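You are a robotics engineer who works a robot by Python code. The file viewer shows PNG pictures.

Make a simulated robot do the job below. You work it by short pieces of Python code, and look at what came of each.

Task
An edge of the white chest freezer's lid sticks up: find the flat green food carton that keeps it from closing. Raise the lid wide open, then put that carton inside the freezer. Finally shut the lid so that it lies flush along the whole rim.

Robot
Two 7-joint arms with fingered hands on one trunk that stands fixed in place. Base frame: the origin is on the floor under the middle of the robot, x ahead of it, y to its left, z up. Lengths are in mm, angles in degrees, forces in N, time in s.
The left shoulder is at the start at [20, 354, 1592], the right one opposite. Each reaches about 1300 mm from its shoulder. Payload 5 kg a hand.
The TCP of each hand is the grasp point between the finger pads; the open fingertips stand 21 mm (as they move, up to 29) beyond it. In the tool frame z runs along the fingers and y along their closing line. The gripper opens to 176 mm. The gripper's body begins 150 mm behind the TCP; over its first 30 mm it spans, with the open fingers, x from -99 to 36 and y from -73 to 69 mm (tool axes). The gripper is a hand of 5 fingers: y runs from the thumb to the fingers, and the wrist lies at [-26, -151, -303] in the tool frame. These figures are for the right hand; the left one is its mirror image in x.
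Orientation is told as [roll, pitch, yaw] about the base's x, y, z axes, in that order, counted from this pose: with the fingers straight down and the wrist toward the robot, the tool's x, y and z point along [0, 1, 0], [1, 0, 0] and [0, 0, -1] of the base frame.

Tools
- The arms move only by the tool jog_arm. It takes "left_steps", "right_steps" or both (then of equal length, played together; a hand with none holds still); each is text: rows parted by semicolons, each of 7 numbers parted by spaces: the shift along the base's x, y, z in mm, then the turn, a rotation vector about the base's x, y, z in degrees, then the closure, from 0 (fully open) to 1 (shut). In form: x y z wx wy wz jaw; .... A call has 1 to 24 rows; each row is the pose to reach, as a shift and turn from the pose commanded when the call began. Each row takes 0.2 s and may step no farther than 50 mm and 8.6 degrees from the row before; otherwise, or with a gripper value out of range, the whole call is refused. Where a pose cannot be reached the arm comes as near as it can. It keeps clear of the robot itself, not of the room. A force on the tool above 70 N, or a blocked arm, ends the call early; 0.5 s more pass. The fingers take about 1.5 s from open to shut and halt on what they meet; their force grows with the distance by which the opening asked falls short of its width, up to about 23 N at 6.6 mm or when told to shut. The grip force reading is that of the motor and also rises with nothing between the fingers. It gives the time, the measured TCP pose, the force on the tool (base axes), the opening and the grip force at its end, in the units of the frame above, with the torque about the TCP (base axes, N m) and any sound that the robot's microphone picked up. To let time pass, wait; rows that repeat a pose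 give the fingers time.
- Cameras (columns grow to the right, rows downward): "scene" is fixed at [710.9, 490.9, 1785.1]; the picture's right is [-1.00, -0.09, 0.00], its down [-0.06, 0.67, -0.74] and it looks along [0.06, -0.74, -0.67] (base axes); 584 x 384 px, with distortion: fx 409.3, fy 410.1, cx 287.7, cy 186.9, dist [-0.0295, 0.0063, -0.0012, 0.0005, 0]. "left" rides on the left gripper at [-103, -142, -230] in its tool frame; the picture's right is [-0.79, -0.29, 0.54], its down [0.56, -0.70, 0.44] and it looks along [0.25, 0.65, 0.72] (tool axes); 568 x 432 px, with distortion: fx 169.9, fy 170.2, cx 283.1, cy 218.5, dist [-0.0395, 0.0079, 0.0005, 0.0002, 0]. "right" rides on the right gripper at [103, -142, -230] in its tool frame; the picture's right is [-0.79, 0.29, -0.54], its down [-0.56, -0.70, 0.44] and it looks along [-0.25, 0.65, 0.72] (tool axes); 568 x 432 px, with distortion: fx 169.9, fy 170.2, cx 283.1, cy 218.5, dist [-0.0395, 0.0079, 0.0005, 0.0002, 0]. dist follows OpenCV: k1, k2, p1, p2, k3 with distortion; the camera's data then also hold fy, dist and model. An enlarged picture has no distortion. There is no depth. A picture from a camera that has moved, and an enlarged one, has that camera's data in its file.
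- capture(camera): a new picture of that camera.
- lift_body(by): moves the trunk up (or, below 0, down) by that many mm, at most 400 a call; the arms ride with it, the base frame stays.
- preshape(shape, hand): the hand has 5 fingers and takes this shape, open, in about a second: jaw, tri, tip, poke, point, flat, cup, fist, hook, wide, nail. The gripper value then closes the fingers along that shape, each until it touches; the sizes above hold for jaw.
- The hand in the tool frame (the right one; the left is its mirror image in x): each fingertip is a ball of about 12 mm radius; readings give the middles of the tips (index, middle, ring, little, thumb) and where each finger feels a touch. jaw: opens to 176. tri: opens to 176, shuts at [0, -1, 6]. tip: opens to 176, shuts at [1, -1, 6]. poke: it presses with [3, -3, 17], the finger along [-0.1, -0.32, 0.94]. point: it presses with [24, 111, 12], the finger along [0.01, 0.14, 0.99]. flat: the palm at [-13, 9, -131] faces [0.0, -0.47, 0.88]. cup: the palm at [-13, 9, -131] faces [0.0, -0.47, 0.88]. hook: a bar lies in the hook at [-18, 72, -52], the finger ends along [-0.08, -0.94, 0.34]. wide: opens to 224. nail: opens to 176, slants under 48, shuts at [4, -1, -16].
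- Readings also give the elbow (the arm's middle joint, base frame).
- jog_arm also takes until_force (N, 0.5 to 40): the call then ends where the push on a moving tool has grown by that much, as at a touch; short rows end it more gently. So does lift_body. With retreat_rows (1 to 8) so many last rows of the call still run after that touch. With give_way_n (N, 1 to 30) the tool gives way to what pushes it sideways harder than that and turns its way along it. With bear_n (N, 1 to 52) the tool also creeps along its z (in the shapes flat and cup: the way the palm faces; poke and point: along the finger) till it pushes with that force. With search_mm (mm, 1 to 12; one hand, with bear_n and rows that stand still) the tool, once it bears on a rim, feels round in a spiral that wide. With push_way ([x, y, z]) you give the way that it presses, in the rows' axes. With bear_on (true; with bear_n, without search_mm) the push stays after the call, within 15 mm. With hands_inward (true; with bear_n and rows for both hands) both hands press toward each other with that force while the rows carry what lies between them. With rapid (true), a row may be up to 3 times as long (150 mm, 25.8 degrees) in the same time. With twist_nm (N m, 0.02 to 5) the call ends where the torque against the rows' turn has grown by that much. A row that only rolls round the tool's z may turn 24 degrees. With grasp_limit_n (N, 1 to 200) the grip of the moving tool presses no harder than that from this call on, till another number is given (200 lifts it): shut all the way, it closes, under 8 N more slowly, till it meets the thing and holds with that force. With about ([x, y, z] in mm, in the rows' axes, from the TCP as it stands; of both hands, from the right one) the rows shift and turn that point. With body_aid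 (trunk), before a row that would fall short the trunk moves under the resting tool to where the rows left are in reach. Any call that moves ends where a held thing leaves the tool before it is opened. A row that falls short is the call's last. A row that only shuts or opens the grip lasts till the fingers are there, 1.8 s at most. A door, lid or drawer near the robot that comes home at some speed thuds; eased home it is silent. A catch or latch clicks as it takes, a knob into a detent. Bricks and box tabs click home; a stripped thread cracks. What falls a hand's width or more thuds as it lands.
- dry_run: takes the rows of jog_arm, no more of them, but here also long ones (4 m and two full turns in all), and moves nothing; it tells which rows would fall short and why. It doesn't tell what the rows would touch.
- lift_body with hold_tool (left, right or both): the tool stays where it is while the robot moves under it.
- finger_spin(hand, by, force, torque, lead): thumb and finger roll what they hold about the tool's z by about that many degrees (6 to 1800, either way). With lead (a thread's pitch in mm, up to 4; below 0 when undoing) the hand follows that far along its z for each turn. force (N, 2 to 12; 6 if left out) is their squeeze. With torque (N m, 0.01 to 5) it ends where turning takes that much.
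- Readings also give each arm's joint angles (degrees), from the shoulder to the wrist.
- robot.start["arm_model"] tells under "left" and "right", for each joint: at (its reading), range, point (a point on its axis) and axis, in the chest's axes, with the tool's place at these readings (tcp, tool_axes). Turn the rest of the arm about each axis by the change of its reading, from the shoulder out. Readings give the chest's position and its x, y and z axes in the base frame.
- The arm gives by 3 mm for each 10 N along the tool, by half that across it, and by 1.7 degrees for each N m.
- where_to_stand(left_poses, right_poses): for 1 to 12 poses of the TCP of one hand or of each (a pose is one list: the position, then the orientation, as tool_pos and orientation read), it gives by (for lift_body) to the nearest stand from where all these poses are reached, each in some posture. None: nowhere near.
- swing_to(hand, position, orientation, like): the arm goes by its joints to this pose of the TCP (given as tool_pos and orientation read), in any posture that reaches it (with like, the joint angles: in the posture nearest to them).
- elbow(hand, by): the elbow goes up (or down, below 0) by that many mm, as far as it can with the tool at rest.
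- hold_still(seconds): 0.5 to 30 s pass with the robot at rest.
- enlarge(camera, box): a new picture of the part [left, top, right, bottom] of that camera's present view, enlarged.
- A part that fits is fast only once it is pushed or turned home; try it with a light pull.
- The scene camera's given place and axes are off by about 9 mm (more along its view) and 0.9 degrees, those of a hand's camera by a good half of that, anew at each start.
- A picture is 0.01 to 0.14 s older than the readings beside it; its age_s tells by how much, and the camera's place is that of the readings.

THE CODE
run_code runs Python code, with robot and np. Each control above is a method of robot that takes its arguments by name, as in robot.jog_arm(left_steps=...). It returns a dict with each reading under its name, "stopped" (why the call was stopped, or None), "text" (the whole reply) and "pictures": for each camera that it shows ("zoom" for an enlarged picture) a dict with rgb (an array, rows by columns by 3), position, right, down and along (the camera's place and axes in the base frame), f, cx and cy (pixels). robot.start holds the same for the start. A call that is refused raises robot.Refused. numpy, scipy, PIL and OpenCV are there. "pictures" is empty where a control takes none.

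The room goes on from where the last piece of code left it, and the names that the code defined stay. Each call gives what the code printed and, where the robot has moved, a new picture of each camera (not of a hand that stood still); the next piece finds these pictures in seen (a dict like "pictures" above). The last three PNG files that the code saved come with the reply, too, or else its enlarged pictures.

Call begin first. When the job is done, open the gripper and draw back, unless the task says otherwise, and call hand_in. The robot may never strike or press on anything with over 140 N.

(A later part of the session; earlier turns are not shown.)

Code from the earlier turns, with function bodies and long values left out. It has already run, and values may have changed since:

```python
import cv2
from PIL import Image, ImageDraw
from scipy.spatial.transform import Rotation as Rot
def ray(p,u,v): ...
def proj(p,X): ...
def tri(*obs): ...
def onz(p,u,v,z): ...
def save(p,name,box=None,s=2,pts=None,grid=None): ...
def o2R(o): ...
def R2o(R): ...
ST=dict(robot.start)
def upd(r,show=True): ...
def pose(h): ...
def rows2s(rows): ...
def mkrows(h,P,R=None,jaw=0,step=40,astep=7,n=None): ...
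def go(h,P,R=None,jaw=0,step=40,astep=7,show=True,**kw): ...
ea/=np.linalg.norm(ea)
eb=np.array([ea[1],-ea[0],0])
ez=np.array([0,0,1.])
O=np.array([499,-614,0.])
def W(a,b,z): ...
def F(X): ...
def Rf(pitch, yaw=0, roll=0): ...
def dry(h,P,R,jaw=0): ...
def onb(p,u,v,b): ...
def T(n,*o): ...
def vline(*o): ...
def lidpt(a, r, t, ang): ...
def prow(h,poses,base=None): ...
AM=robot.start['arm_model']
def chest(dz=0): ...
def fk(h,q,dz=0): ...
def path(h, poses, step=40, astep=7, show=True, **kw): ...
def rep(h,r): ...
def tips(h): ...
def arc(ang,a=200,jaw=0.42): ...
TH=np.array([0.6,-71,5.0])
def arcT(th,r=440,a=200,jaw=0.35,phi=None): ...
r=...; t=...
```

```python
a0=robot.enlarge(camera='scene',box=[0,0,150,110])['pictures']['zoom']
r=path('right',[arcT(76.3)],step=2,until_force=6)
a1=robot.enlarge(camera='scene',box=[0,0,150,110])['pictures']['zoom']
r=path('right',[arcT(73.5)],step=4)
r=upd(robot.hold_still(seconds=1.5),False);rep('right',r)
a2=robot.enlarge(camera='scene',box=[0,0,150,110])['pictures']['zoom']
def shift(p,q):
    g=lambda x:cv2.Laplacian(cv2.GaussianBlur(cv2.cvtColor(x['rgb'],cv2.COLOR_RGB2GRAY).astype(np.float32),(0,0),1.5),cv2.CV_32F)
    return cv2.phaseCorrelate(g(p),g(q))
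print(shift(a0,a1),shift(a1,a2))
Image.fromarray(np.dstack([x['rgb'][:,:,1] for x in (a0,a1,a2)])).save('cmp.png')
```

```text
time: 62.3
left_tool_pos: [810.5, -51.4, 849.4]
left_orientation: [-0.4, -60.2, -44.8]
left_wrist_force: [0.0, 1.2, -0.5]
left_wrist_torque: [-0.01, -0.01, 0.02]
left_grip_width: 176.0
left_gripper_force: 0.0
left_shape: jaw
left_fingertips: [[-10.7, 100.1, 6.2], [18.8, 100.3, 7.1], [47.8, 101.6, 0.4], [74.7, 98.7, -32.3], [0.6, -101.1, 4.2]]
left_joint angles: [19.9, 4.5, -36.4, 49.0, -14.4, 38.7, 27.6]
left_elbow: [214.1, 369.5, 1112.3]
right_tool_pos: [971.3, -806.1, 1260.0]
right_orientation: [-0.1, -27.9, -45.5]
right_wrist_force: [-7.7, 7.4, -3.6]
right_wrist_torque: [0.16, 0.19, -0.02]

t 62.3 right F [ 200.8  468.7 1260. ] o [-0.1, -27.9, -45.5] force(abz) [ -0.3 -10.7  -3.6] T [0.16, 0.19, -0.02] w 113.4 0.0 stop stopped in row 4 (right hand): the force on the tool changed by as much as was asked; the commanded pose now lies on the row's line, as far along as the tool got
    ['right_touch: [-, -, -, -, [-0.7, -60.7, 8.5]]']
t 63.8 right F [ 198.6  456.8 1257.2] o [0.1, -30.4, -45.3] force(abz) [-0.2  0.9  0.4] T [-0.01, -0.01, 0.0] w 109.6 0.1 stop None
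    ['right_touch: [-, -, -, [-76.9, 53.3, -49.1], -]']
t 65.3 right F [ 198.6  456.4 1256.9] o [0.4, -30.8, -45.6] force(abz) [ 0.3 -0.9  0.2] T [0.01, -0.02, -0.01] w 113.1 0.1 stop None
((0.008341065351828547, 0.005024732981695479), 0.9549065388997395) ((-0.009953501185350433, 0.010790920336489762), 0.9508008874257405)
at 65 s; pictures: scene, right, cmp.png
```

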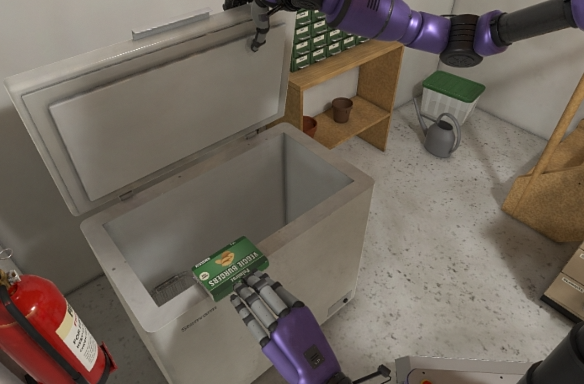

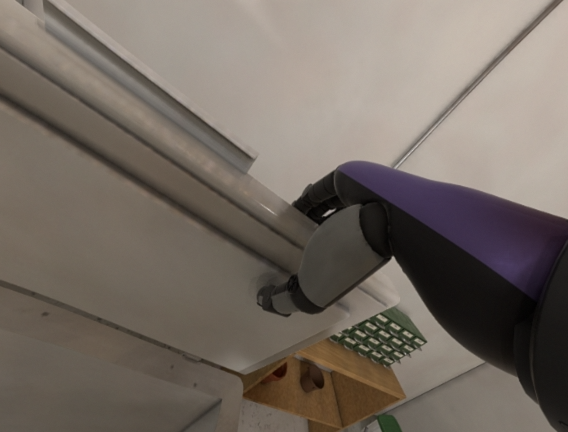

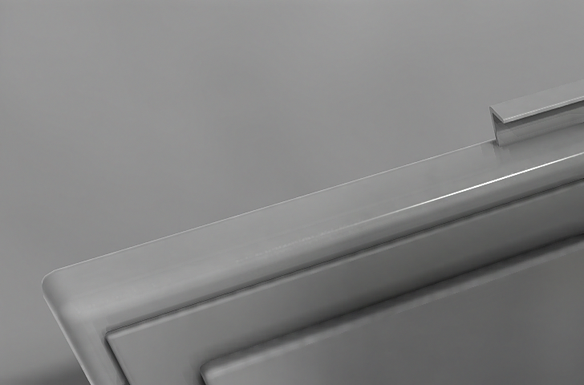

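```python
P,R=pose('right')
up=-eb*np.cos(np.radians(79))+ez*np.sin(np.radians(79))
r=path('right',[(P+5*eb,R,0.15),(P+5*eb,R,0.15),(P+5*eb,R,0.15),(P+5*eb+60*up,R,0.15),(P+5*eb+140*up,R,0.15)],step=20)
r=path('right',[(W(250,280,1330),Rf(5,20),0.15),(W(300,230,1200),Rf(-10,30),0.15)])
print(r['right_joint angles'])
r=robot.enlarge(camera='scene',box=[70,120,380,340]);Z16=r['pictures']['zoom']
save(Z16,'z16.png',s=2)
```

```text
t 68.5 right F [ 196.3  435.5 1395.8] o [0.3, -30.9, -45.7] force(abz) [-0.4 -0.9 -0.2] T [0.03, -0.02, -0.02] w 148.7 0.0 stop None
t 70.8 right F [ 301.7  229.  1199.2] o [0.1, 10.4, -15.1] force(abz) [-0.6  0.1  0.4] T [-0.05, -0.16, -0.05] w 148.8 0.0 stop None
[47.6, 34.3, -17.2, 83.5, 31.0, -96.7, 23.3]
at 71 s; pictures: scene, right, z16.png
```

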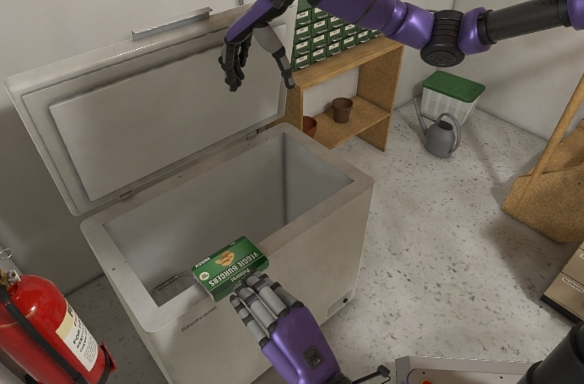

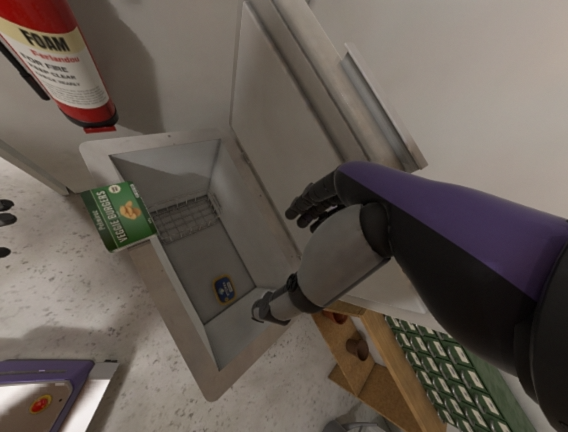

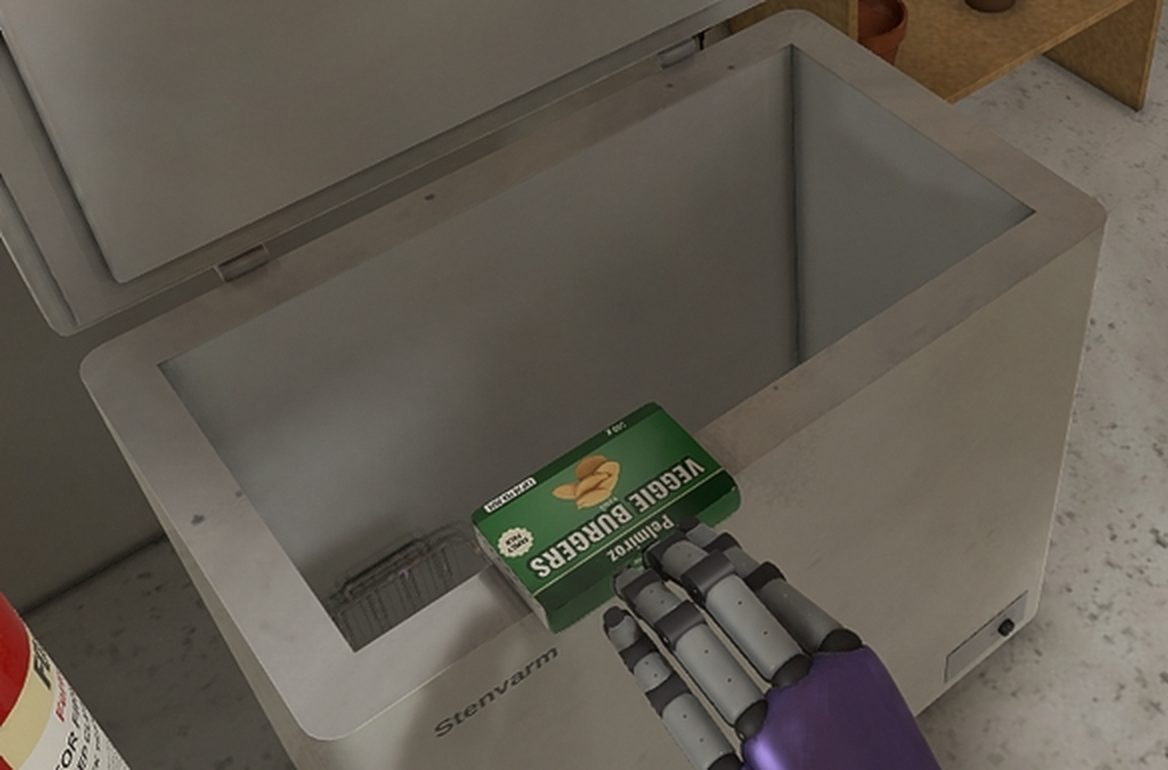

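```python
r=robot.enlarge(camera='right',box=[70,120,300,400]);Z17=r['pictures']['zoom'];print(F(Z17['position']),Z17['rgb'].shape)
r=robot.enlarge(camera='right',box=[140,180,270,330]);Z18=r['pictures']['zoom']
r=path('right',[(W(470,230,1150),Rf(-15,30),0.15)])
p=robot.capture(camera='right')['pictures']['right']
print(F(p['position']))
c=proj(p,W(430,260,150));print(c)
r=robot.enlarge(camera='right',box=[int(c[0]-110),int(c[1]-110),int(c[0]+110),int(c[1]+110)]);Z19=r['pictures']['zoom']
save(Z17,'z17.png',s=2);save(Z18,'z18.png',s=2);save(Z19,'z19.png',s=2)
```

```text
[ 341.5   92.1 1449.2] (434, 568, 3)
t 72.2 right F [ 468.9  227.5 1150.5] o [-0.7, 15.6, -15.3] force(abz) [-0.1 -1.1  1.5] T [-0.29, -0.35, -0.13] w 148.8 0.2 stop None
[ 522.5  110.  1407.8]
[223.3 264.3]
at 72 s; pictures: scene, right, z17.png, z18.png, z19.png
```

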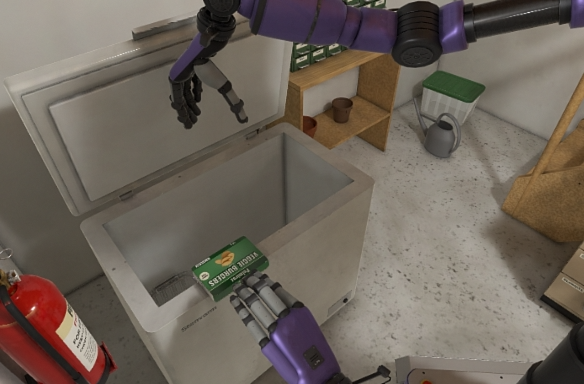

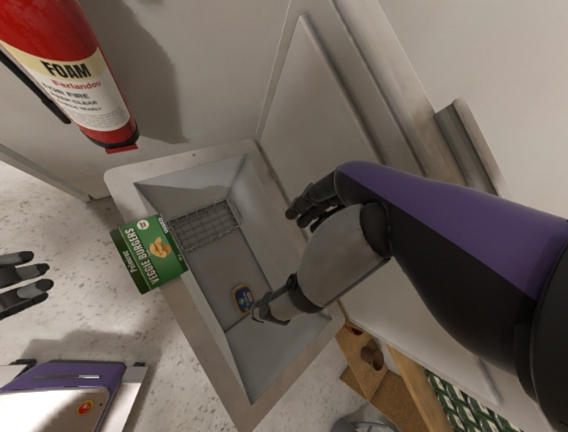

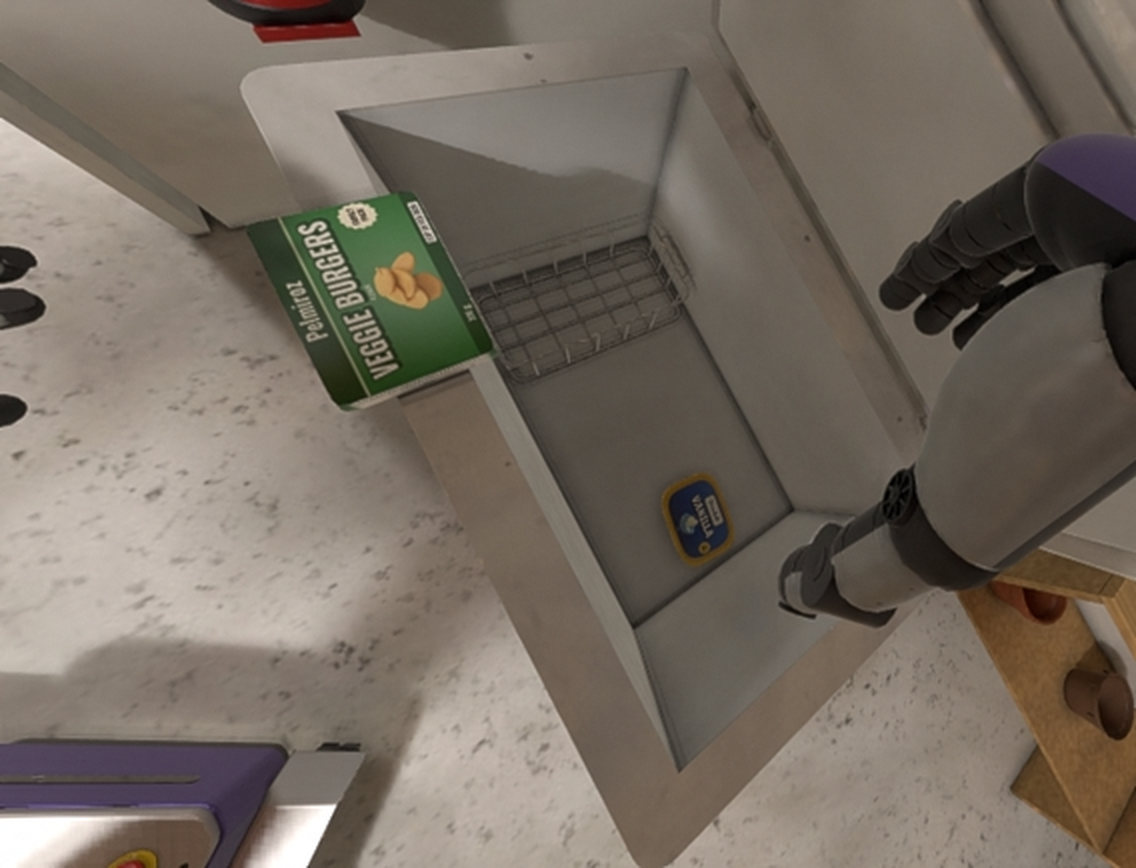

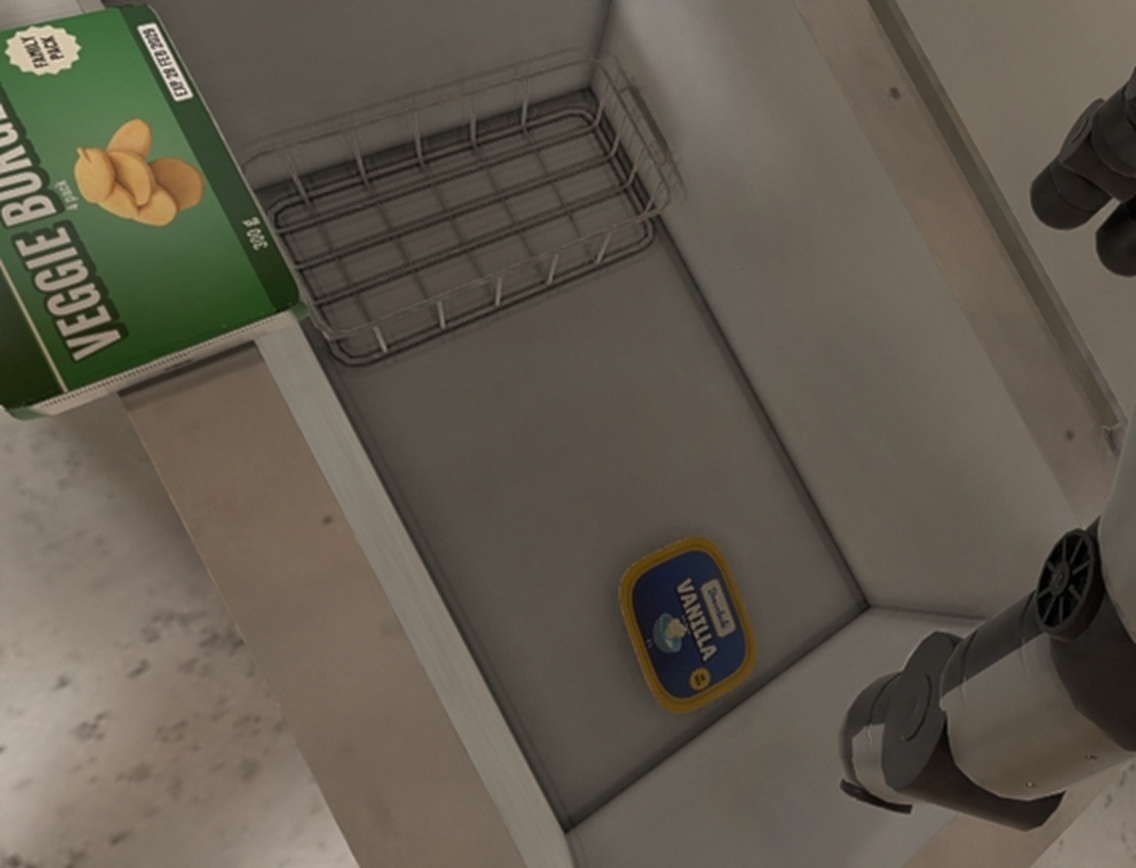

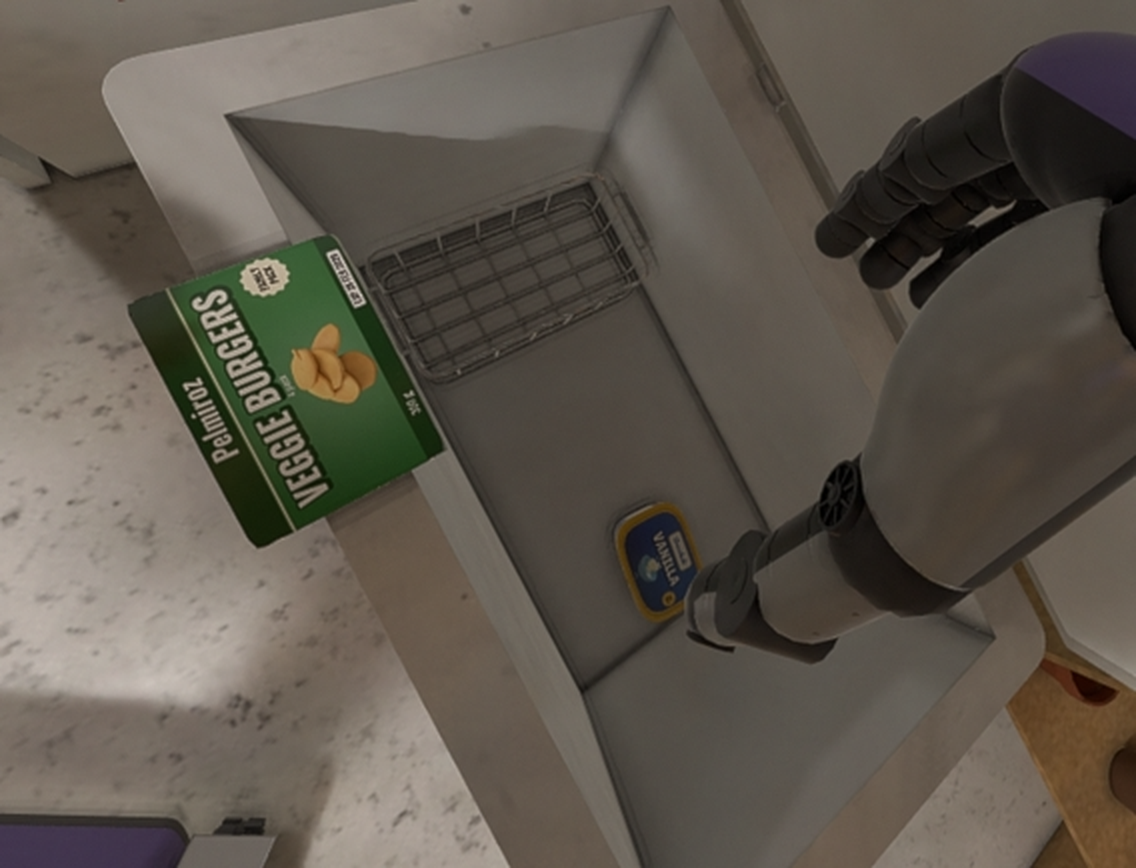

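```python
h=lambda u,v:(u/2-.25,v/2-.25)
def TT(n,*o):
    X,e=tri(*[(p,*h(u,v)) for p,u,v in o]);print(n,F(X),e);return X
TT('in FL',(Z17,337,111),(Z19,225,115))
TT('in BL',(Z17,686,68),(Z19,669,7))
TT('floor FR',(Z18,567,831),(Z19,583,691))
TT('floor BL',(Z18,590,90),(Z19,590,182))
TT('tub',(Z18,700,679),(Z19,669,599))
TT('tub2',(Z18,686,582),(Z19,657,535))
TT('c FL',(Z17,246,225),(Z19,127,306))
TT('c BL',(Z17,411,191),(Z19,333,234))
TT('c BR',(Z17,493,350),(Z19,445,449))
TT('c FR',(Z17,340,405),(Z19,258,548))
TT('basket br',(Z18,350,364),(Z19,436,381))
for z in (788,):
  for p,u,v in ((Z17,337,111),(Z17,686,68),(Z17,680,771),(Z19,225,115),(Z19,669,7),(Z19,996,638),(Z19,1045,640),(Z17,655,866),(Z19,770,85),(Z17,762,125)): print(F(onz(p,*h(u,v),z)))
for z in (100,130,160):
  print(z,[F(onz(p,*h(u,v),z)) for p,u,v in ((Z18,567,831),(Z18,868,607),(Z18,590,90),(Z18,350,364),(Z18,655,238))])
```

```text
in FL [826.3  62.9 798.8] [0.1 0.1]
in BL [827.  459.7 798.5] [0. 0.]
floor FR [ 48.2  71.2 149.4] [2. 2.]
floor BL [840.4 480.1 155.4] [3.6 3.6]
tub [117.9 242.2 253.6] [1.2 1.2]
tub2 [216.7 274.3 254.2] [0.9 0.9]
c FL [698.9 -30.1 834. ] [0.5 0.5]
c BL [700.2  88.6 832.5] [1.2 1.2]
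c BR [517.3  86.6 819. ] [1.1 1.1]
c FR [517.8 -31.5 824.8] [0.1 0.1]
basket br [618.8  95.2 150.4] [1.2 1.2]
[834.3  62.4 788. ]
[834.9 465.7 788. ]
[ 48.1  58.5 788. ]
[831.6  62.1 788. ]
[832.3 465.7 788. ]
[ 42.8 458.  788. ]
[ -5.1 514.2 788. ]
[ -1.6   8.2 788. ]
[712.7 536.7 788. ]
[717.3 536.3 788. ]
100 [array([ 37.2,  68.3, 100. ]), array([ 34.5, 485.3, 100. ]), array([861.4, 492.8, 100. ]), array([629.6,  94. , 100. ]), array([628. , 472.9, 100. ])]
130 [array([ 43.9,  68.9, 130. ]), array([ 41.3, 476.5, 130. ]), array([849.8, 483.9, 130. ]), array([623.2,  94. , 130. ]), array([621.7, 464.4, 130. ])]
160 [array([ 50.7,  69.4, 160. ]), array([ 48.2, 467.8, 160. ]), array([838.2, 475. , 160. ]), array([616.8,  93.9, 160. ]), array([615.3, 455.9, 160. ])]
at 72 s; pictures: none, as the robot has not moved
```

```python
for hnd in ('right','left'):
  for (a,b) in ((380,200),(330,150),(450,250)):
    for z in (170,250,350,450):
      out=[]
      for pit,yaw in ((0,0),(0,30),(-20,30),(20,30)):
        r=robot.where_to_stand(**{hnd+'_poses':[list(W(a,b,z))+list(R2o(Rf(pit,yaw)))]})
        out.append(r['text'][4:])
      print(hnd,a,b,z,out)
```

```text
right 380 200 170 ['-700.0', '-700.0', '-700.0', '-700.0']
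right 380 200 250 ['-700.0', '-700.0', '-700.0', '-600.0']
right 380 200 350 ['-600.0', '-600.0', '-700.0', '-500.0']
right 380 200 450 ['-600.0', '-500.0', '-700.0', '-500.0']
right 330 150 170 ['-700.0', '-600.0', '-700.0', '-600.0']
right 330 150 250 ['-600.0', '-600.0', '-700.0', '-600.0']
right 330 150 350 ['-500.0', '-500.0', '-600.0', '-500.0']
right 330 150 450 ['-500.0', '-400.0', '-600.0', '-400.0']
right 450 250 170 ['-700.0', '-700.0', '-700.0', '-700.0']
right 450 250 250 ['-700.0', '-700.0', '-700.0', '-700.0']
right 450 250 350 ['-700.0', '-700.0', '-700.0', '-600.0']
right 450 250 450 ['-700.0', '-700.0', '-700.0', '-600.0']
left 380 200 170 ['None', 'None', 'None', 'None']
left 380 200 250 ['None', 'None', 'None', 'None']
left 380 200 350 ['None', 'None', 'None', 'None']
left 380 200 450 ['None', 'None', 'None', 'None']
left 330 150 170 ['None', 'None', 'None', 'None']
left 330 150 250 ['None', 'None', 'None', 'None']
left 330 150 350 ['None', 'None', 'None', 'None']
left 330 150 450 ['None', 'None', 'None', 'None']
left 450 250 170 ['None', 'None', 'None', 'None']
left 450 250 250 ['None', 'None', 'None', 'None']
left 450 250 350 ['None', 'None', 'None', 'None']
left 450 250 450 ['None', 'None', 'None', 'None']
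at 72 s; pictures: scene
```

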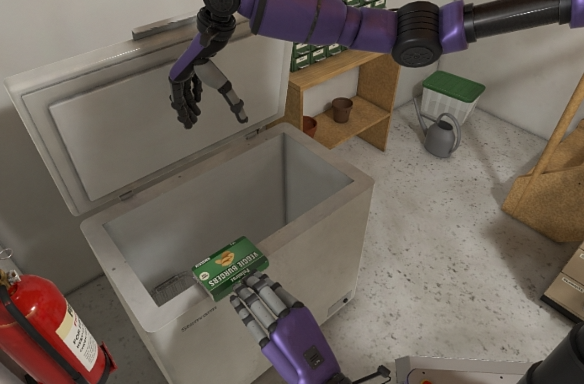

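```python
r=path('left',[(W(760,-280,900),Rf(60),0)])
r=path('right',[(W(400,150,1080),Rf(15,25),0.0)])
TR=[]
def rec(r):
    c=np.array(r['chest position']);C=np.array(r['chest axes']).T
    TR.append((c,C));print(r['stopped'],c,'pitch',np.degrees(np.arcsin(-C[2,0])),'Rsh',F(c+C@np.array([-3,-354,0])),'Rel',F(r['right_elbow']),'Lel',F(r['left_elbow']),r['trunk travel left (down, up)'],r['right_joint angles'])
rec(r)
for i in range(3):
    r=upd(robot.lift_body(by=-150,hold_tool='both'),False);rec(r)
    if r['stopped']: break
```

```text
t 74.2 left F [ 758.9 -280.6  900.3] o [0.4, -60.0, -45.3] force(abz) [ 0.1  0.4 -0.5] T [0.0, 0.0, -0.01] w 176.0 0.2 stop None
t 75.6 right F [ 402.3  151.4 1081. ] o [0.8, -16.1, -20.9] force(abz) [ 0.1  0.4 -1.6] T [0.04, 0.13, 0.0] w 169.2 0.1 stop None
None [  23.7    1.3 1571.9] pitch 0.8766596316944859 Rsh [-156.4 -522.1 1571.9] Rel [-152.3 -190.7 1193.8] Lel [ 578.2 -994.9 1135.1] [-730.0, 71.0] [27.8, 29.4, -26.0, 100.6, -0.2, -74.5, 49.0]
None [  23.6    1.3 1422.2] pitch 1.4841266487693014 Rsh [-156.4 -522.1 1422.3] Rel [-116.4 -137.  1098.8] Lel [  630.1 -1057.6  1015.2] [-580.0, 221.0] [38.7, 30.4, -24.0, 106.3, 7.6, -88.9, 43.6]
None [  32.1    1.1 1274.5] pitch 3.9278367222796597 Rsh [-150.6 -516.  1274.7] Rel [ -54.   -91.6 1016.1] Lel [  702.  -1084.2   926.2] [-430.0, 371.0] [53.1, 29.3, -21.8, 108.2, 12.5, -101.9, 38.8]
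None [  54.    -0.1 1121.8] pitch 9.450764005042572 Rsh [-135.8 -499.8 1122.3] Rel [ 18.3 -45.9 955.8] Lel [  790.6 -1085.    867.3] [-280.0, 521.0] [72.9, 27.1, -20.3, 106.2, 15.8, -113.9, 34.3]
at 84 s; pictures: scene, right, left
```

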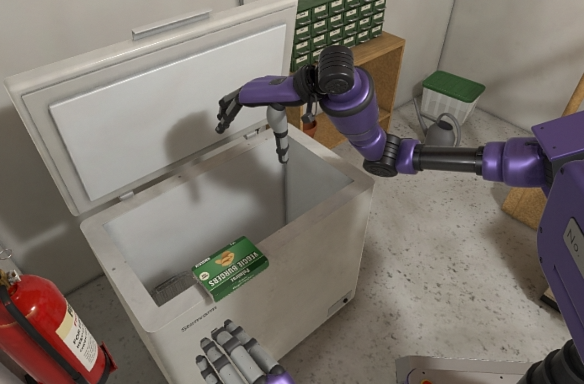

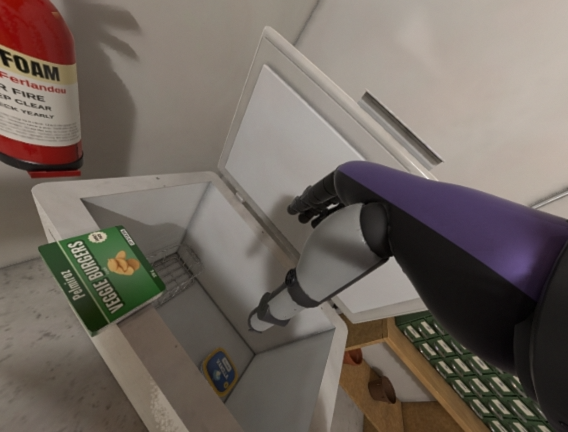

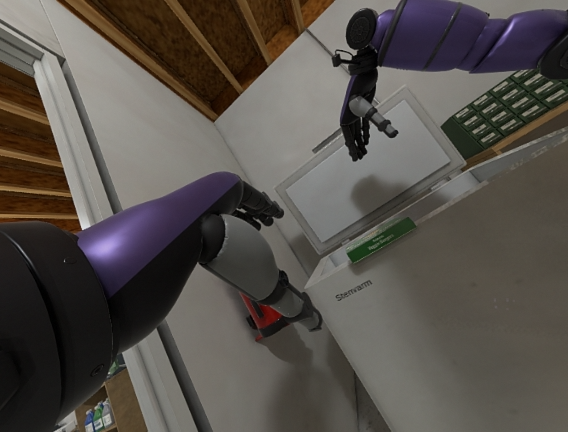

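```python
def links(h,q,c=None,C=None):
    m=AM[h];R=np.eye(3);t=np.zeros(3);pts=[];axs=[]
    if c is None: c,C=chest()
    for i in range(7):
        p=np.array(m['point'][i]);ax=np.array(m['axis'][i]);ax=ax/np.linalg.norm(ax)
        pts.append(c+C@(R@p+t));axs.append(C@R@ax)
        a=np.radians(q[i]-m['at'][i]);K=np.array([[0,-ax[2],ax[1]],[ax[2],0,-ax[0]],[-ax[1],ax[0],0]])
        Ri=np.eye(3)+np.sin(a)*K+(1-np.cos(a))*K@K
        t=R@(p-Ri@p)+t;R=R@Ri
    return c+C@(R@np.array(m['tcp'])+t),C@R@np.array(m['tool_axes']).T,pts,axs
P,R,pts,axs=links('right',ST['right_joint angles'])
print(F(P),F(ST['right_tool_pos']),[F(p) for p in pts])
print('axis7 in tool',np.round(R.T@axs[6],3).tolist(),'pt7',R.T@(pts[6]-P))
Za=robot.enlarge(camera='scene',box=[200,20,584,250])['pictures']['zoom']
Zb=robot.enlarge(camera='left',box=[310,0,568,190])['pictures']['zoom']
def circ(p,name,items,s=2):
    im=Image.fromarray(p['rgb']);im=im.resize((im.width*s,im.height*s),Image.LANCZOS);d=ImageDraw.Draw(im)
    for X,rad in items:
        u,v=(proj(p,X)+.5)*s;z=(X-p['position'])@p['along']
        if z<50: continue
        rr=rad*p['f']/z*s
        d.ellipse([u-rr,v-rr,u+rr,v+rr],outline=(255,255,0));d.ellipse([u-2,v-2,u+2,v+2],fill=(255,0,0))
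    im.save(name)
items=[(pts[5]-axs[4]*k,60) for k in (0,100,200,300,400)]+[(pts[3],60)]+[(pts[1]-axs[2]*k*np.sign(-axs[2]@(pts[3]-pts[1])),50) for k in (100,250,400)]+[(np.array(ST['right_tool_pos']),10),(P+R@np.array([103,-142,-230]),20)]
circ(Za,'za.png',items);circ(Zb,'zb.png',items)
```

```text
[ 385.1  136.3 1095.8] [ 400.7  151.  1080.6] [array([ -75.5, -560.7, 1122.7]), array([-135.8, -499.7, 1122.7]), array([ -98.3, -366.7, 1064.8]), array([ 11.4, -50.4, 958.3]), array([ 102.2,  -30.2, 1078.5]), array([ 263.3,  -57.8, 1345.9]), array([ 282. ,  -18.1, 1312.5])]
axis7 in tool [-0.0, 0.602, 0.799] pt7 [ -26.2 -117.6 -258.7]
at 87 s; pictures: za.png, zb.png
```

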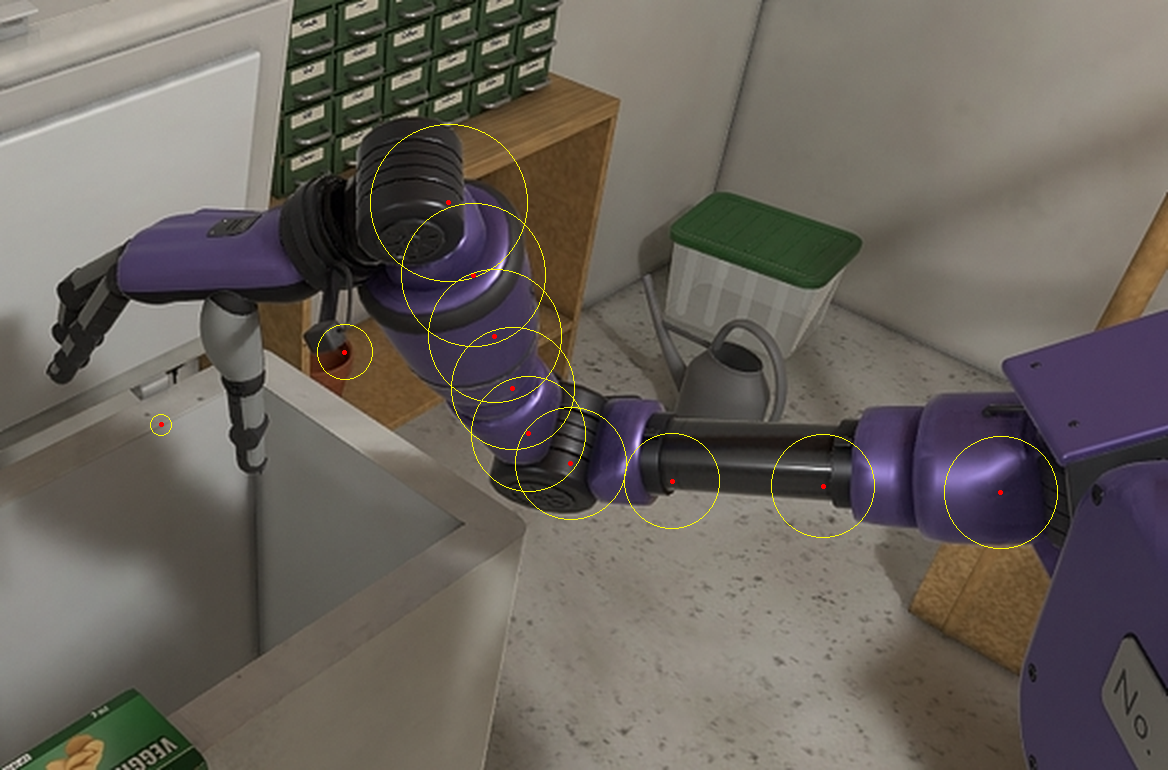

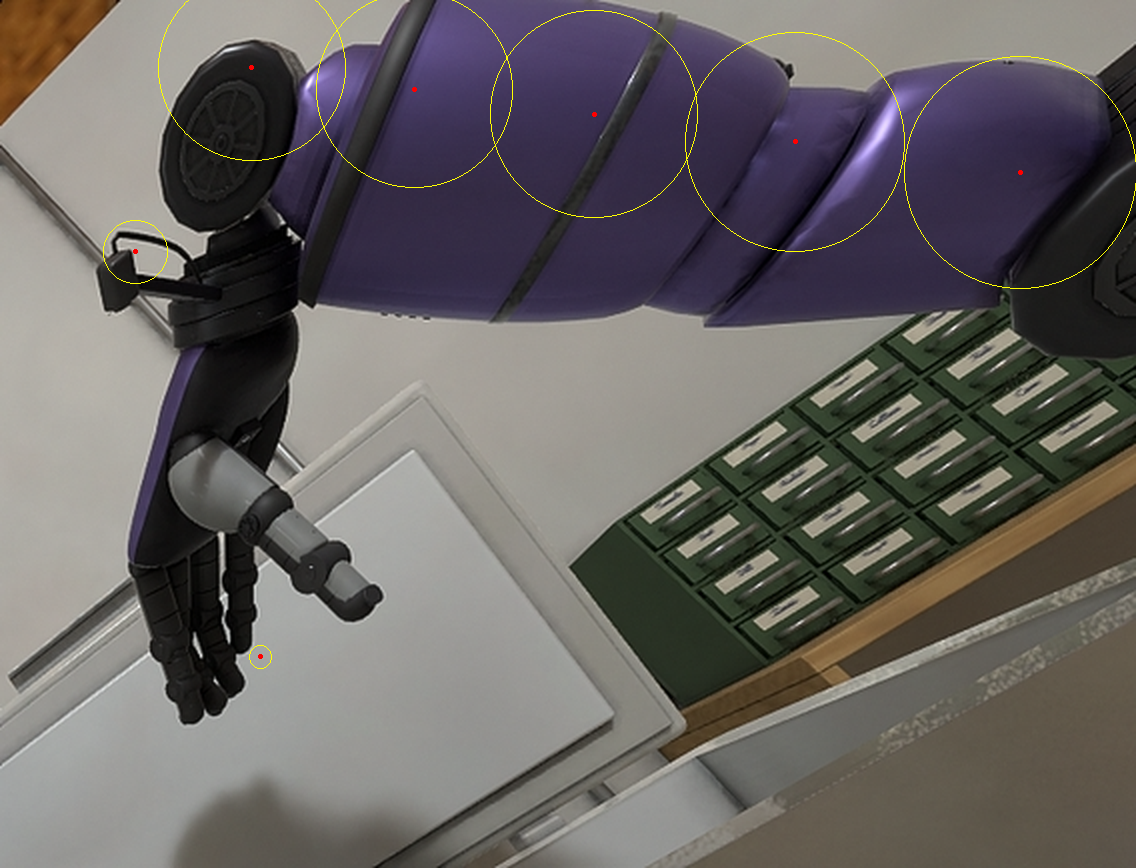

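```python
from scipy.optimize import minimize
def chest_at(z):
    d=1642-z;p=0.86+6.1e-8*d**3
    x=max(22.5,19+3.7*p)
    return np.array([x,0,z]),Rot.from_rotvec([0,p,0],degrees=True).as_matrix()
OFF=np.array([20,0,-12.])
FM=np.array([ea,eb,ez])
def toF(X): return (np.atleast_2d(X)-O)@FM.T
BOX=[((-10,0,0),(885,62,790)),((-10,460,0),(885,530,800)),((-10,0,0),(50,530,790)),((825,0,0),(885,530,790)),((0,0,0),(885,530,150)),((612,62,0),(830,460,260)),((85,205,0),(260,340,256))]
BLO=np.array([b[0] for b in BOX],float);BHI=np.array([b[1] for b in BOX],float)
def sd(Pf):
    c=(BLO+BHI)/2;hh=(BHI-BLO)/2
    d=np.abs(Pf[:,None,:]-c)-hh
    s=np.linalg.norm(np.maximum(d,0),axis=2)+np.minimum(d.max(2),0)
    # open lid as a half space
    lid=((np.array([0,500,795])-Pf)@np.array([0,np.sin(np.radians(79)),np.cos(np.radians(79))]))
    lid=np.where(Pf[:,2]>790,lid,500)
    return np.column_stack([s,lid])
def spheres(q,c,C,h='right'):
    P,R,pts,axs=links(h,q,c,C)
    P=P+OFF;w=pts[5]+OFF;e=pts[3]+OFF*0.5
    L=[(w,62)]+[(w-axs[4]*k,rr) for k,rr in ((60,55),(95,72),(130,72),(170,72),(210,72),(250,70),(290,62),(330,58),(370,56),(410,52))]+[(e,65)]
    L+=[(pts[1]+(e-pts[1])*k,rr) for k,rr in ((0.9,58),(0.8,50),(0.7,45),(0.5,45))]
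    L+=[(P+R@np.array(t),rr) for t,rr in (((-26,-100,-235),45),((-26,-50,-175),55),((-26,10,-120),60),((-30,55,-60),55),((0,-60,-100),35),((103,-142,-230),35))]
    return P,R,np.array([x[0] for x in L]),np.array([x[1] for x in L],float)
def clear(q,c,C):
    P,R,S,rr=spheres(q,c,C);return sd(toF(S))-rr[:,None]
RNG=np.array(AM['right']['range'])
def solve(ext,flat=False,marg=25,amin=300,seed=0,zmin=850):
    rng=np.random.default_rng(seed);best=None
    for it in range(6):
        x0=np.array([70,40,-90,70,0,30,0,1000/10])+rng.normal(size=8)*[15,15,25,15,60,30,60,8]
        def pt(x):
            c,C=chest_at(x[7]*10);P,R,S,rr=spheres(x[:7],c,C);return P,R,S,rr
        def obj(x):
            P,R,S,rr=pt(x);return (P+R@ext)[2]/10
        def con(x):
            P,R,S,rr=pt(x);X=F(P+R@ext)
            cc=list((sd(toF(S))-rr[:,None]-marg).min(1)/10)+[(X[0]-amin)/10,(560-X[0])/10,(X[1]-140)/10,(380-X[1])/10,(S[11,2]-860)/10]
            if flat: cc.append((-R[2,2]-np.cos(np.radians(3)))*100)
            return np.array(cc)
        s=minimize(obj,x0,method='SLSQP',constraints={'type':'ineq','fun':con},bounds=[(a+8,b-8) for a,b in RNG]+[(zmin/10,130)],options=dict(maxiter=80))
        if con(s.x).min()>-0.1 and (best is None or s.fun<best.fun): best=s
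    if best is None: print('none');return
    x=best.x;c,C=chest_at(x[7]*10);P,R,S,rr=spheres(x[:7],c,C)
    print('q',x[:7],'chest',x[7]*10,'TCP',F(P),'end',F(P+R@ext),'wrist',F(S[0]),'elbow',F(S[11]),'zaxis',np.round(FM@R[:,2],2).tolist(),'yaxis',np.round(FM@R[:,1],2).tolist())
    return x
import time
t0=time.time()
xa=solve(np.array([0,0,17.]),flat=True);print(time.time()-t0)
xb=solve(np.array([0,0,150.]));print(time.time()-t0)
```

```text
q [ 129.2   34.6 -139.    64.4  -17.6   43.2   94.8] chest 850.0000078474217 TCP [489.5 180.5 321.9] end [488.8 181.1 304.9] wrist [382.7 266.1 632.1] elbow [ 44.6  49.7 883.8] zaxis [-0.04, 0.03, -1.0] yaxis [0.87, -0.48, -0.05]
4.893263101577759
q [ 129.2   34.6 -139.    64.4  -78.    66.1  -61.6] chest 850.0 TCP [352.9 303.7 296.3] end [382.7 266.1 154.2] wrist [382.7 266.1 632. ] elbow [ 44.6  49.7 883.7] zaxis [0.2, -0.25, -0.95] yaxis [-0.71, 0.63, -0.32]
12.364869356155396
at 87 s; pictures: none, as the robot has not moved
```

```python
r=upd(robot.lift_body(by=350,hold_tool='both'),False);rec(r)
def myclear(show=True):
    c,C=chest();P,R,S,rr=spheres(ST['right_joint angles'],c,C);cl=sd(toF(S))-rr[:,None]
    err=np.array(ST['right_tool_pos'])-P
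    if show: print('  clear forearm %.0f elbow/upper %.0f hand %.0f'%(cl[:11].min(),cl[11:16].min(),cl[16:].min()),'fkerr',err,'wrist',F(S[0]),'elbow',F(ST['right_elbow']),'q',ST['right_joint angles'])
    return cl
r=path('right',[(W(400,30,900),Rf(10,20),1.0)]);myclear()
r=path('right',[(W(400,30,835),Rf(10,20),1.0)]*1);myclear()
r=upd(robot.hold_still(seconds=1.0),False)
print(tips('right'))
```

```text
None [  22.7    0.7 1468.9] pitch 1.1803765521083665 Rsh [-157.5 -522.4 1469. ] Rel [-127.5 -157.3 1130.1] Lel [  612.3 -1044.9  1047.1] [-630.0, 171.0] [35.0, 30.4, -24.8, 104.9, 5.6, -84.6, 45.1]
t 96.7 right F [400.4  30.4 898.9] o [0.1, -10.2, -25.2] force(abz) [ 0.1 -1.3 -0.5] T [0.01, -0.01, -0.01] w 103.5 0.0 stop None
  clear forearm 269 elbow/upper 311 hand 126 fkerr [-4.7 -0.2 -1.6] wrist [ 306.6 -150.2 1168.3] elbow [-140.6 -248.1 1052.6] q [22.3, 24.0, -31.1, 104.6, -7.8, -83.5, 56.9]
t 97.7 right F [400.3  31.2 838.6] o [-0.1, -9.7, -25.3] force(abz) [ 0.4 -0.4  0.2] T [-0.02, -0.03, -0.01] w 78.6 0.1 stop None
  clear forearm 254 elbow/upper 316 hand 65 fkerr [-4.6 -1.2 -0.7] wrist [ 308.7 -148.3 1108.9] elbow [-149.1 -261.  1043.9] q [20.3, 23.3, -32.3, 99.4, -9.8, -77.8, 59.3]
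[[421.5  55.7 836.3]
 [393.7  66.5 836.1]
 [366.2  77.7 843.5]
 [354.  119.5 871.5]
 [386.6  -6.7 825.7]]
at 99 s; pictures: scene, right
```

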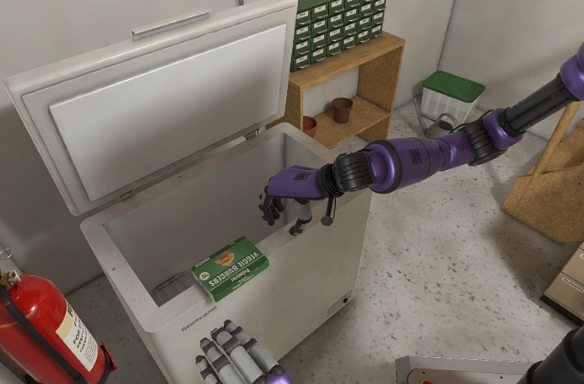

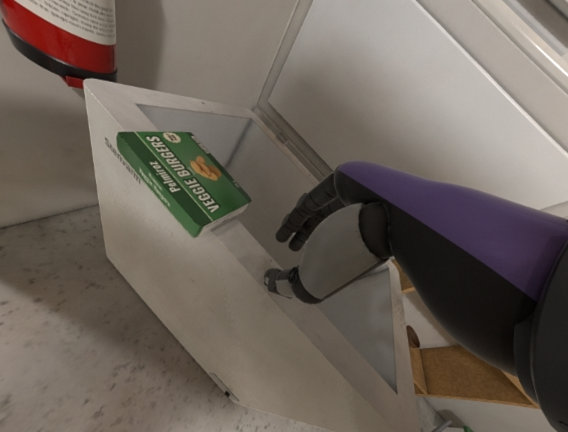

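```python
J=0.55
Rt=Rf(10,0)
r=path('right',[(W(380,80,825),Rt,J)],step=15);print(tips('right')[-1])
r=path('right',[(W(380,80,795),Rt,J)],step=2,until_force=2);print(tips('right')[-1])
r=path('right',[(W(380,80,830),Rt,J),(W(380,140,830),Rt,J),(W(380,140,780),Rt,J)],step=15,until_force=5);print(tips('right')[-1])
r=path('right',[(W(380,100,780),Rt,J)],step=2,until_force=2);print(tips('right')[-1])
r=path('right',[(W(380,140,780),Rt,J),(W(380,140,880),Rt,J)],step=20)
```

```text
t 101.4 right F [381.   79.7 822.6] o [0.3, -9.5, -45.5] force(abz) [ 0.3 -0.  -0.1] T [0.03, 0.04, 0.0] w 76.5 0.1 stop None
[381.2  27.5 809.3]
time: 103.0
left_tool_pos: [842.2, 120.3, 903.4]
left_orientation: [0.4, -60.1, -45.3]
left_wrist_force: [0.6, -0.3, -0.3]
left_wrist_torque: [-0.01, 0.01, 0.0]
left_grip_width: 176.0
left_gripper_force: 0.1
left_shape: jaw
left_fingertips: [[-10.7, 100.1, 6.2], [18.8, 100.3, 7.1], [47.8, 101.6, 0.4], [74.7, 98.7, -32.3], [0.6, -101.1, 4.2]]
left_joint angles: [19.7, 26.5, -38.1, 76.9, -13.0, 26.4, 44.7]
left_elbow: [203.5, 557.8, 1050.7]
right_tool_pos: [823.9, -403.5, 817.3]
right_orientation: [0.0, -9.8, -45.1]
right_wrist_force: [-0.1, -1.0, -0.1]
right_wrist_torque: [0.0, 0.0, -0.02]
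righ
t 103.0 right F [379.   78.7 817.3] o [0.0, -9.8, -45.1] force(abz) [-0.8  0.6 -0.1] T [0.0, 0.0, -0.02] w 78.4 0.0 stop stopped in row 5 (right hand): the force on the tool changed by as much as was asked; the commanded pose now lies on the row's line, as far along as the tool got
[378.9  26.7 803.7]
t 108.3 right F [379.2 141.2 778.4] o [-0.4, -10.2, -45.6] force(abz) [0.3 0.7 0.4] T [-0.01, -0.02, 0.01] w 78.8 0.1 stop None
[380.   89.2 764.2]
time: 110.2
left_tool_pos: [840.8, 119.4, 902.6]
left_orientation: [0.3, -60.0, -45.4]
left_wrist_force: [-0.3, 0.5, 0.5]
left_wrist_torque: [0.0, 0.0, 0.01]
left_grip_width: 176.0
left_gripper_force: 0.0
left_shape: jaw
left_fingertips: [[-10.7, 100.1, 6.2], [18.8, 100.3, 7.1], [47.8, 101.6, 0.4], [74.7, 98.7, -32.3], [0.6, -101.1, 4.2]]
left_joint angles: [19.6, 26.5, -38.0, 76.9, -13.0, 26.4, 44.7]
left_elbow: [198.2, 553.4, 1053.5]
right_tool_pos: [861.3, -438.8, 780.8]
right_orientation: [-0.3, -10.1, -45.6]
right_wrist_force: [1.7, -1.4, 0.6]
right_wrist_torque: [0.07, 0.04, -0.02]
right
t 110.2 right F [380.8 130.1 780.8] o [-0.3, -10.1, -45.6] force(abz) [0.2 2.2 0.6] T [0.07, 0.04, -0.02] w 78.1 0.1 stop stopped in row 7 (right hand): the force on the tool changed by as much as was asked; the commanded pose now lies on the row's line, as far along as the tool got
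    ['right_touch: [-, -, -, -, [0.1, -75.8, -16.9]]']
[381.   79.1 766.6]
t 111.8 right F [378.4 137.9 879.5] o [0.4, -10.1, -45.2] force(abz) [-0.  -0.4 -0.5] T [0.03, 0.02, -0.01] w 79.1 0.1 stop None
at 112 s; pictures: scene, right
```

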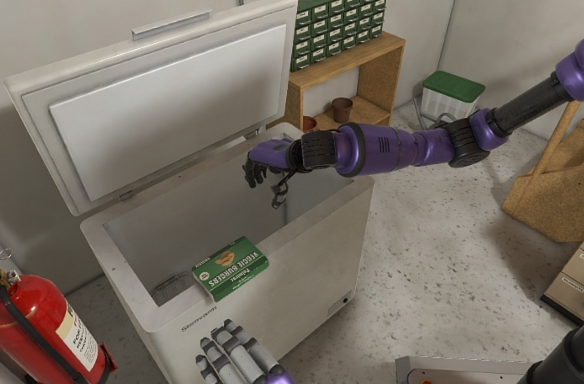

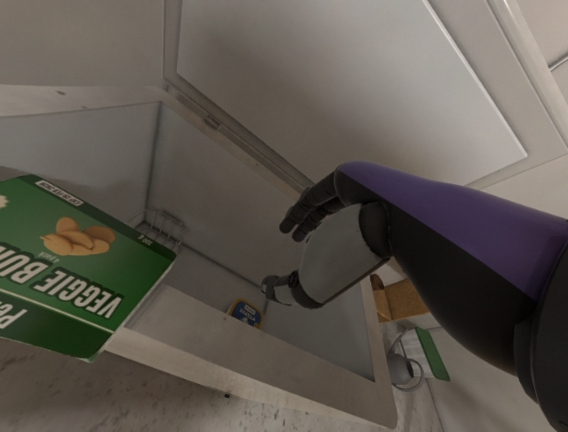

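```python
def path(h,poses,step=40,astep=7,show=True,**kw):
    p0,Ra=pose(h);dense=[]
    for P,R,j in poses:
        P=np.array(P,float);w=Rot.from_matrix(R@Ra.T).as_rotvec(degrees=True);d=P-p0
        n=int(max(1,np.ceil(np.linalg.norm(d)/step),np.ceil(np.linalg.norm(w)/astep)))
        for i in range(1,n+1): dense.append((p0+d*i/n,Rot.from_rotvec(w*i/n,degrees=True).as_matrix()@Ra,j))
        p0,Ra=P,R
    for k in range(0,len(dense),24):
        r=upd(robot.jog_arm(**{h+'_steps':rows2s(prow(h,dense[k:k+24]))},**kw),False)
        if r['stopped'] or 'short' in r['text']: break
    if show: rep(h,r)
    return r
KN=('time','left_','right_','trunk travel','chest ')
def rep(h,r):
    P,R=pose(h);f=np.array(r[h+'_wrist_force'])
    print('t',r['time'],h,'F',F(P),'o',ST[h+'_orientation'],'force(abz)',np.array([f@ea,f@eb,f[2]]),'T',r[h+'_wrist_torque'],'w',r[h+'_grip_width'],r[h+'_gripper_force'],'stop',(r['stopped'] or '')[:90])
    extra=[l for l in r['text'].split('\n') if l and (not l.startswith(KN) or 'touch' in l) and 'joints allow' not in l and not l.startswith('stopped')]
    if extra: print('   ',extra)
    t=r.get(h+'_touch')
    if t is not None:
        try: print('    touch F:',[None if x is None or isinstance(x,str) else F(P+R@np.array(x)) for x in t])
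        except Exception as e: print(t)
r=path('right',[(W(380,80,850),Rt,J),(W(380,80,823),Rt,J)],step=15)
r=path('right',[(W(380,80,795),Rt,J)],step=2,until_force=3.5);print(tips('right')[-1])
r=path('right',[(W(380,80,900),Rt,J),(W(450,50,920),Rf(0),0),(W(530,30,920),Rf(0),0),(W(610,25,900),Rf(0),0)],step=20);myclear()
print(tips('right'))
pg=robot.capture(camera='right')['pictures']['right']
pl=robot.capture(camera='left')['pictures']['left']
Zc=robot.enlarge(camera='right',box=[170,170,360,350])['pictures']['zoom']
Zd=robot.enlarge(camera='left',box=[300,150,460,300])['pictures']['zoom']
P,R=pose('right')
cp=[W(a,b,z) for z in (817,784) for a,b in ((507,-36),(690,-36),(690,84),(507,84))]+[P+R@np.array(t) for t in ST['right_fingertips']]
save(Zc,'zc.png',s=2,pts=cp);save(Zd,'zd.png',s=2,pts=cp)
```

```text
t 113.6 right F [380.1  82.9 823. ] o [-0.3, -10.0, -45.1] force(abz) [ 0.1 -0.3  1.1] T [-0.01, 0.05, 0.03] w 79.1 0.0 stop 
t 115.4 right F [379.6  80.2 816.5] o [-0.2, -9.9, -45.1] force(abz) [-1.  -1.1  1.1] T [0.02, 0.03, 0.01] w 78.7 0.1 stop stopped in row 7 (right hand): the force on the tool changed by as much as was asked; the 
    ['right_touch: [-, -, -, -, [5.6, -58.4, 20.8]]']
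    touch F: [None, None, None, None, array([384.9,  26.2, 785.9])]
[379.6  29.1 802.5]
t 119.7 right F [612.5  26.5 901.1] o [-0.5, -0.1, -45.5] force(abz) [ 0.3 -1.   1.5] T [-0.05, -0.09, 0.01] w 174.0 0.0 stop 
  clear forearm 340 elbow/upper 382 hand 120 fkerr [-3.7 -0.2 -2.4] wrist [ 589.5 -125.3 1204.4] elbow [ 136.8 -273.  1154.2] q [47.3, -1.2, -32.9, 60.4, -13.0, -90.4, 71.2]
[[623.3 126.5 895.5]
 [591.8 126.6 894.6]
 [564.5 127.  901.7]
 [538.  123.7 933.5]
 [612.2 -74.6 896.7]]
at 120 s; pictures: scene, right, zc.png, zd.png
```

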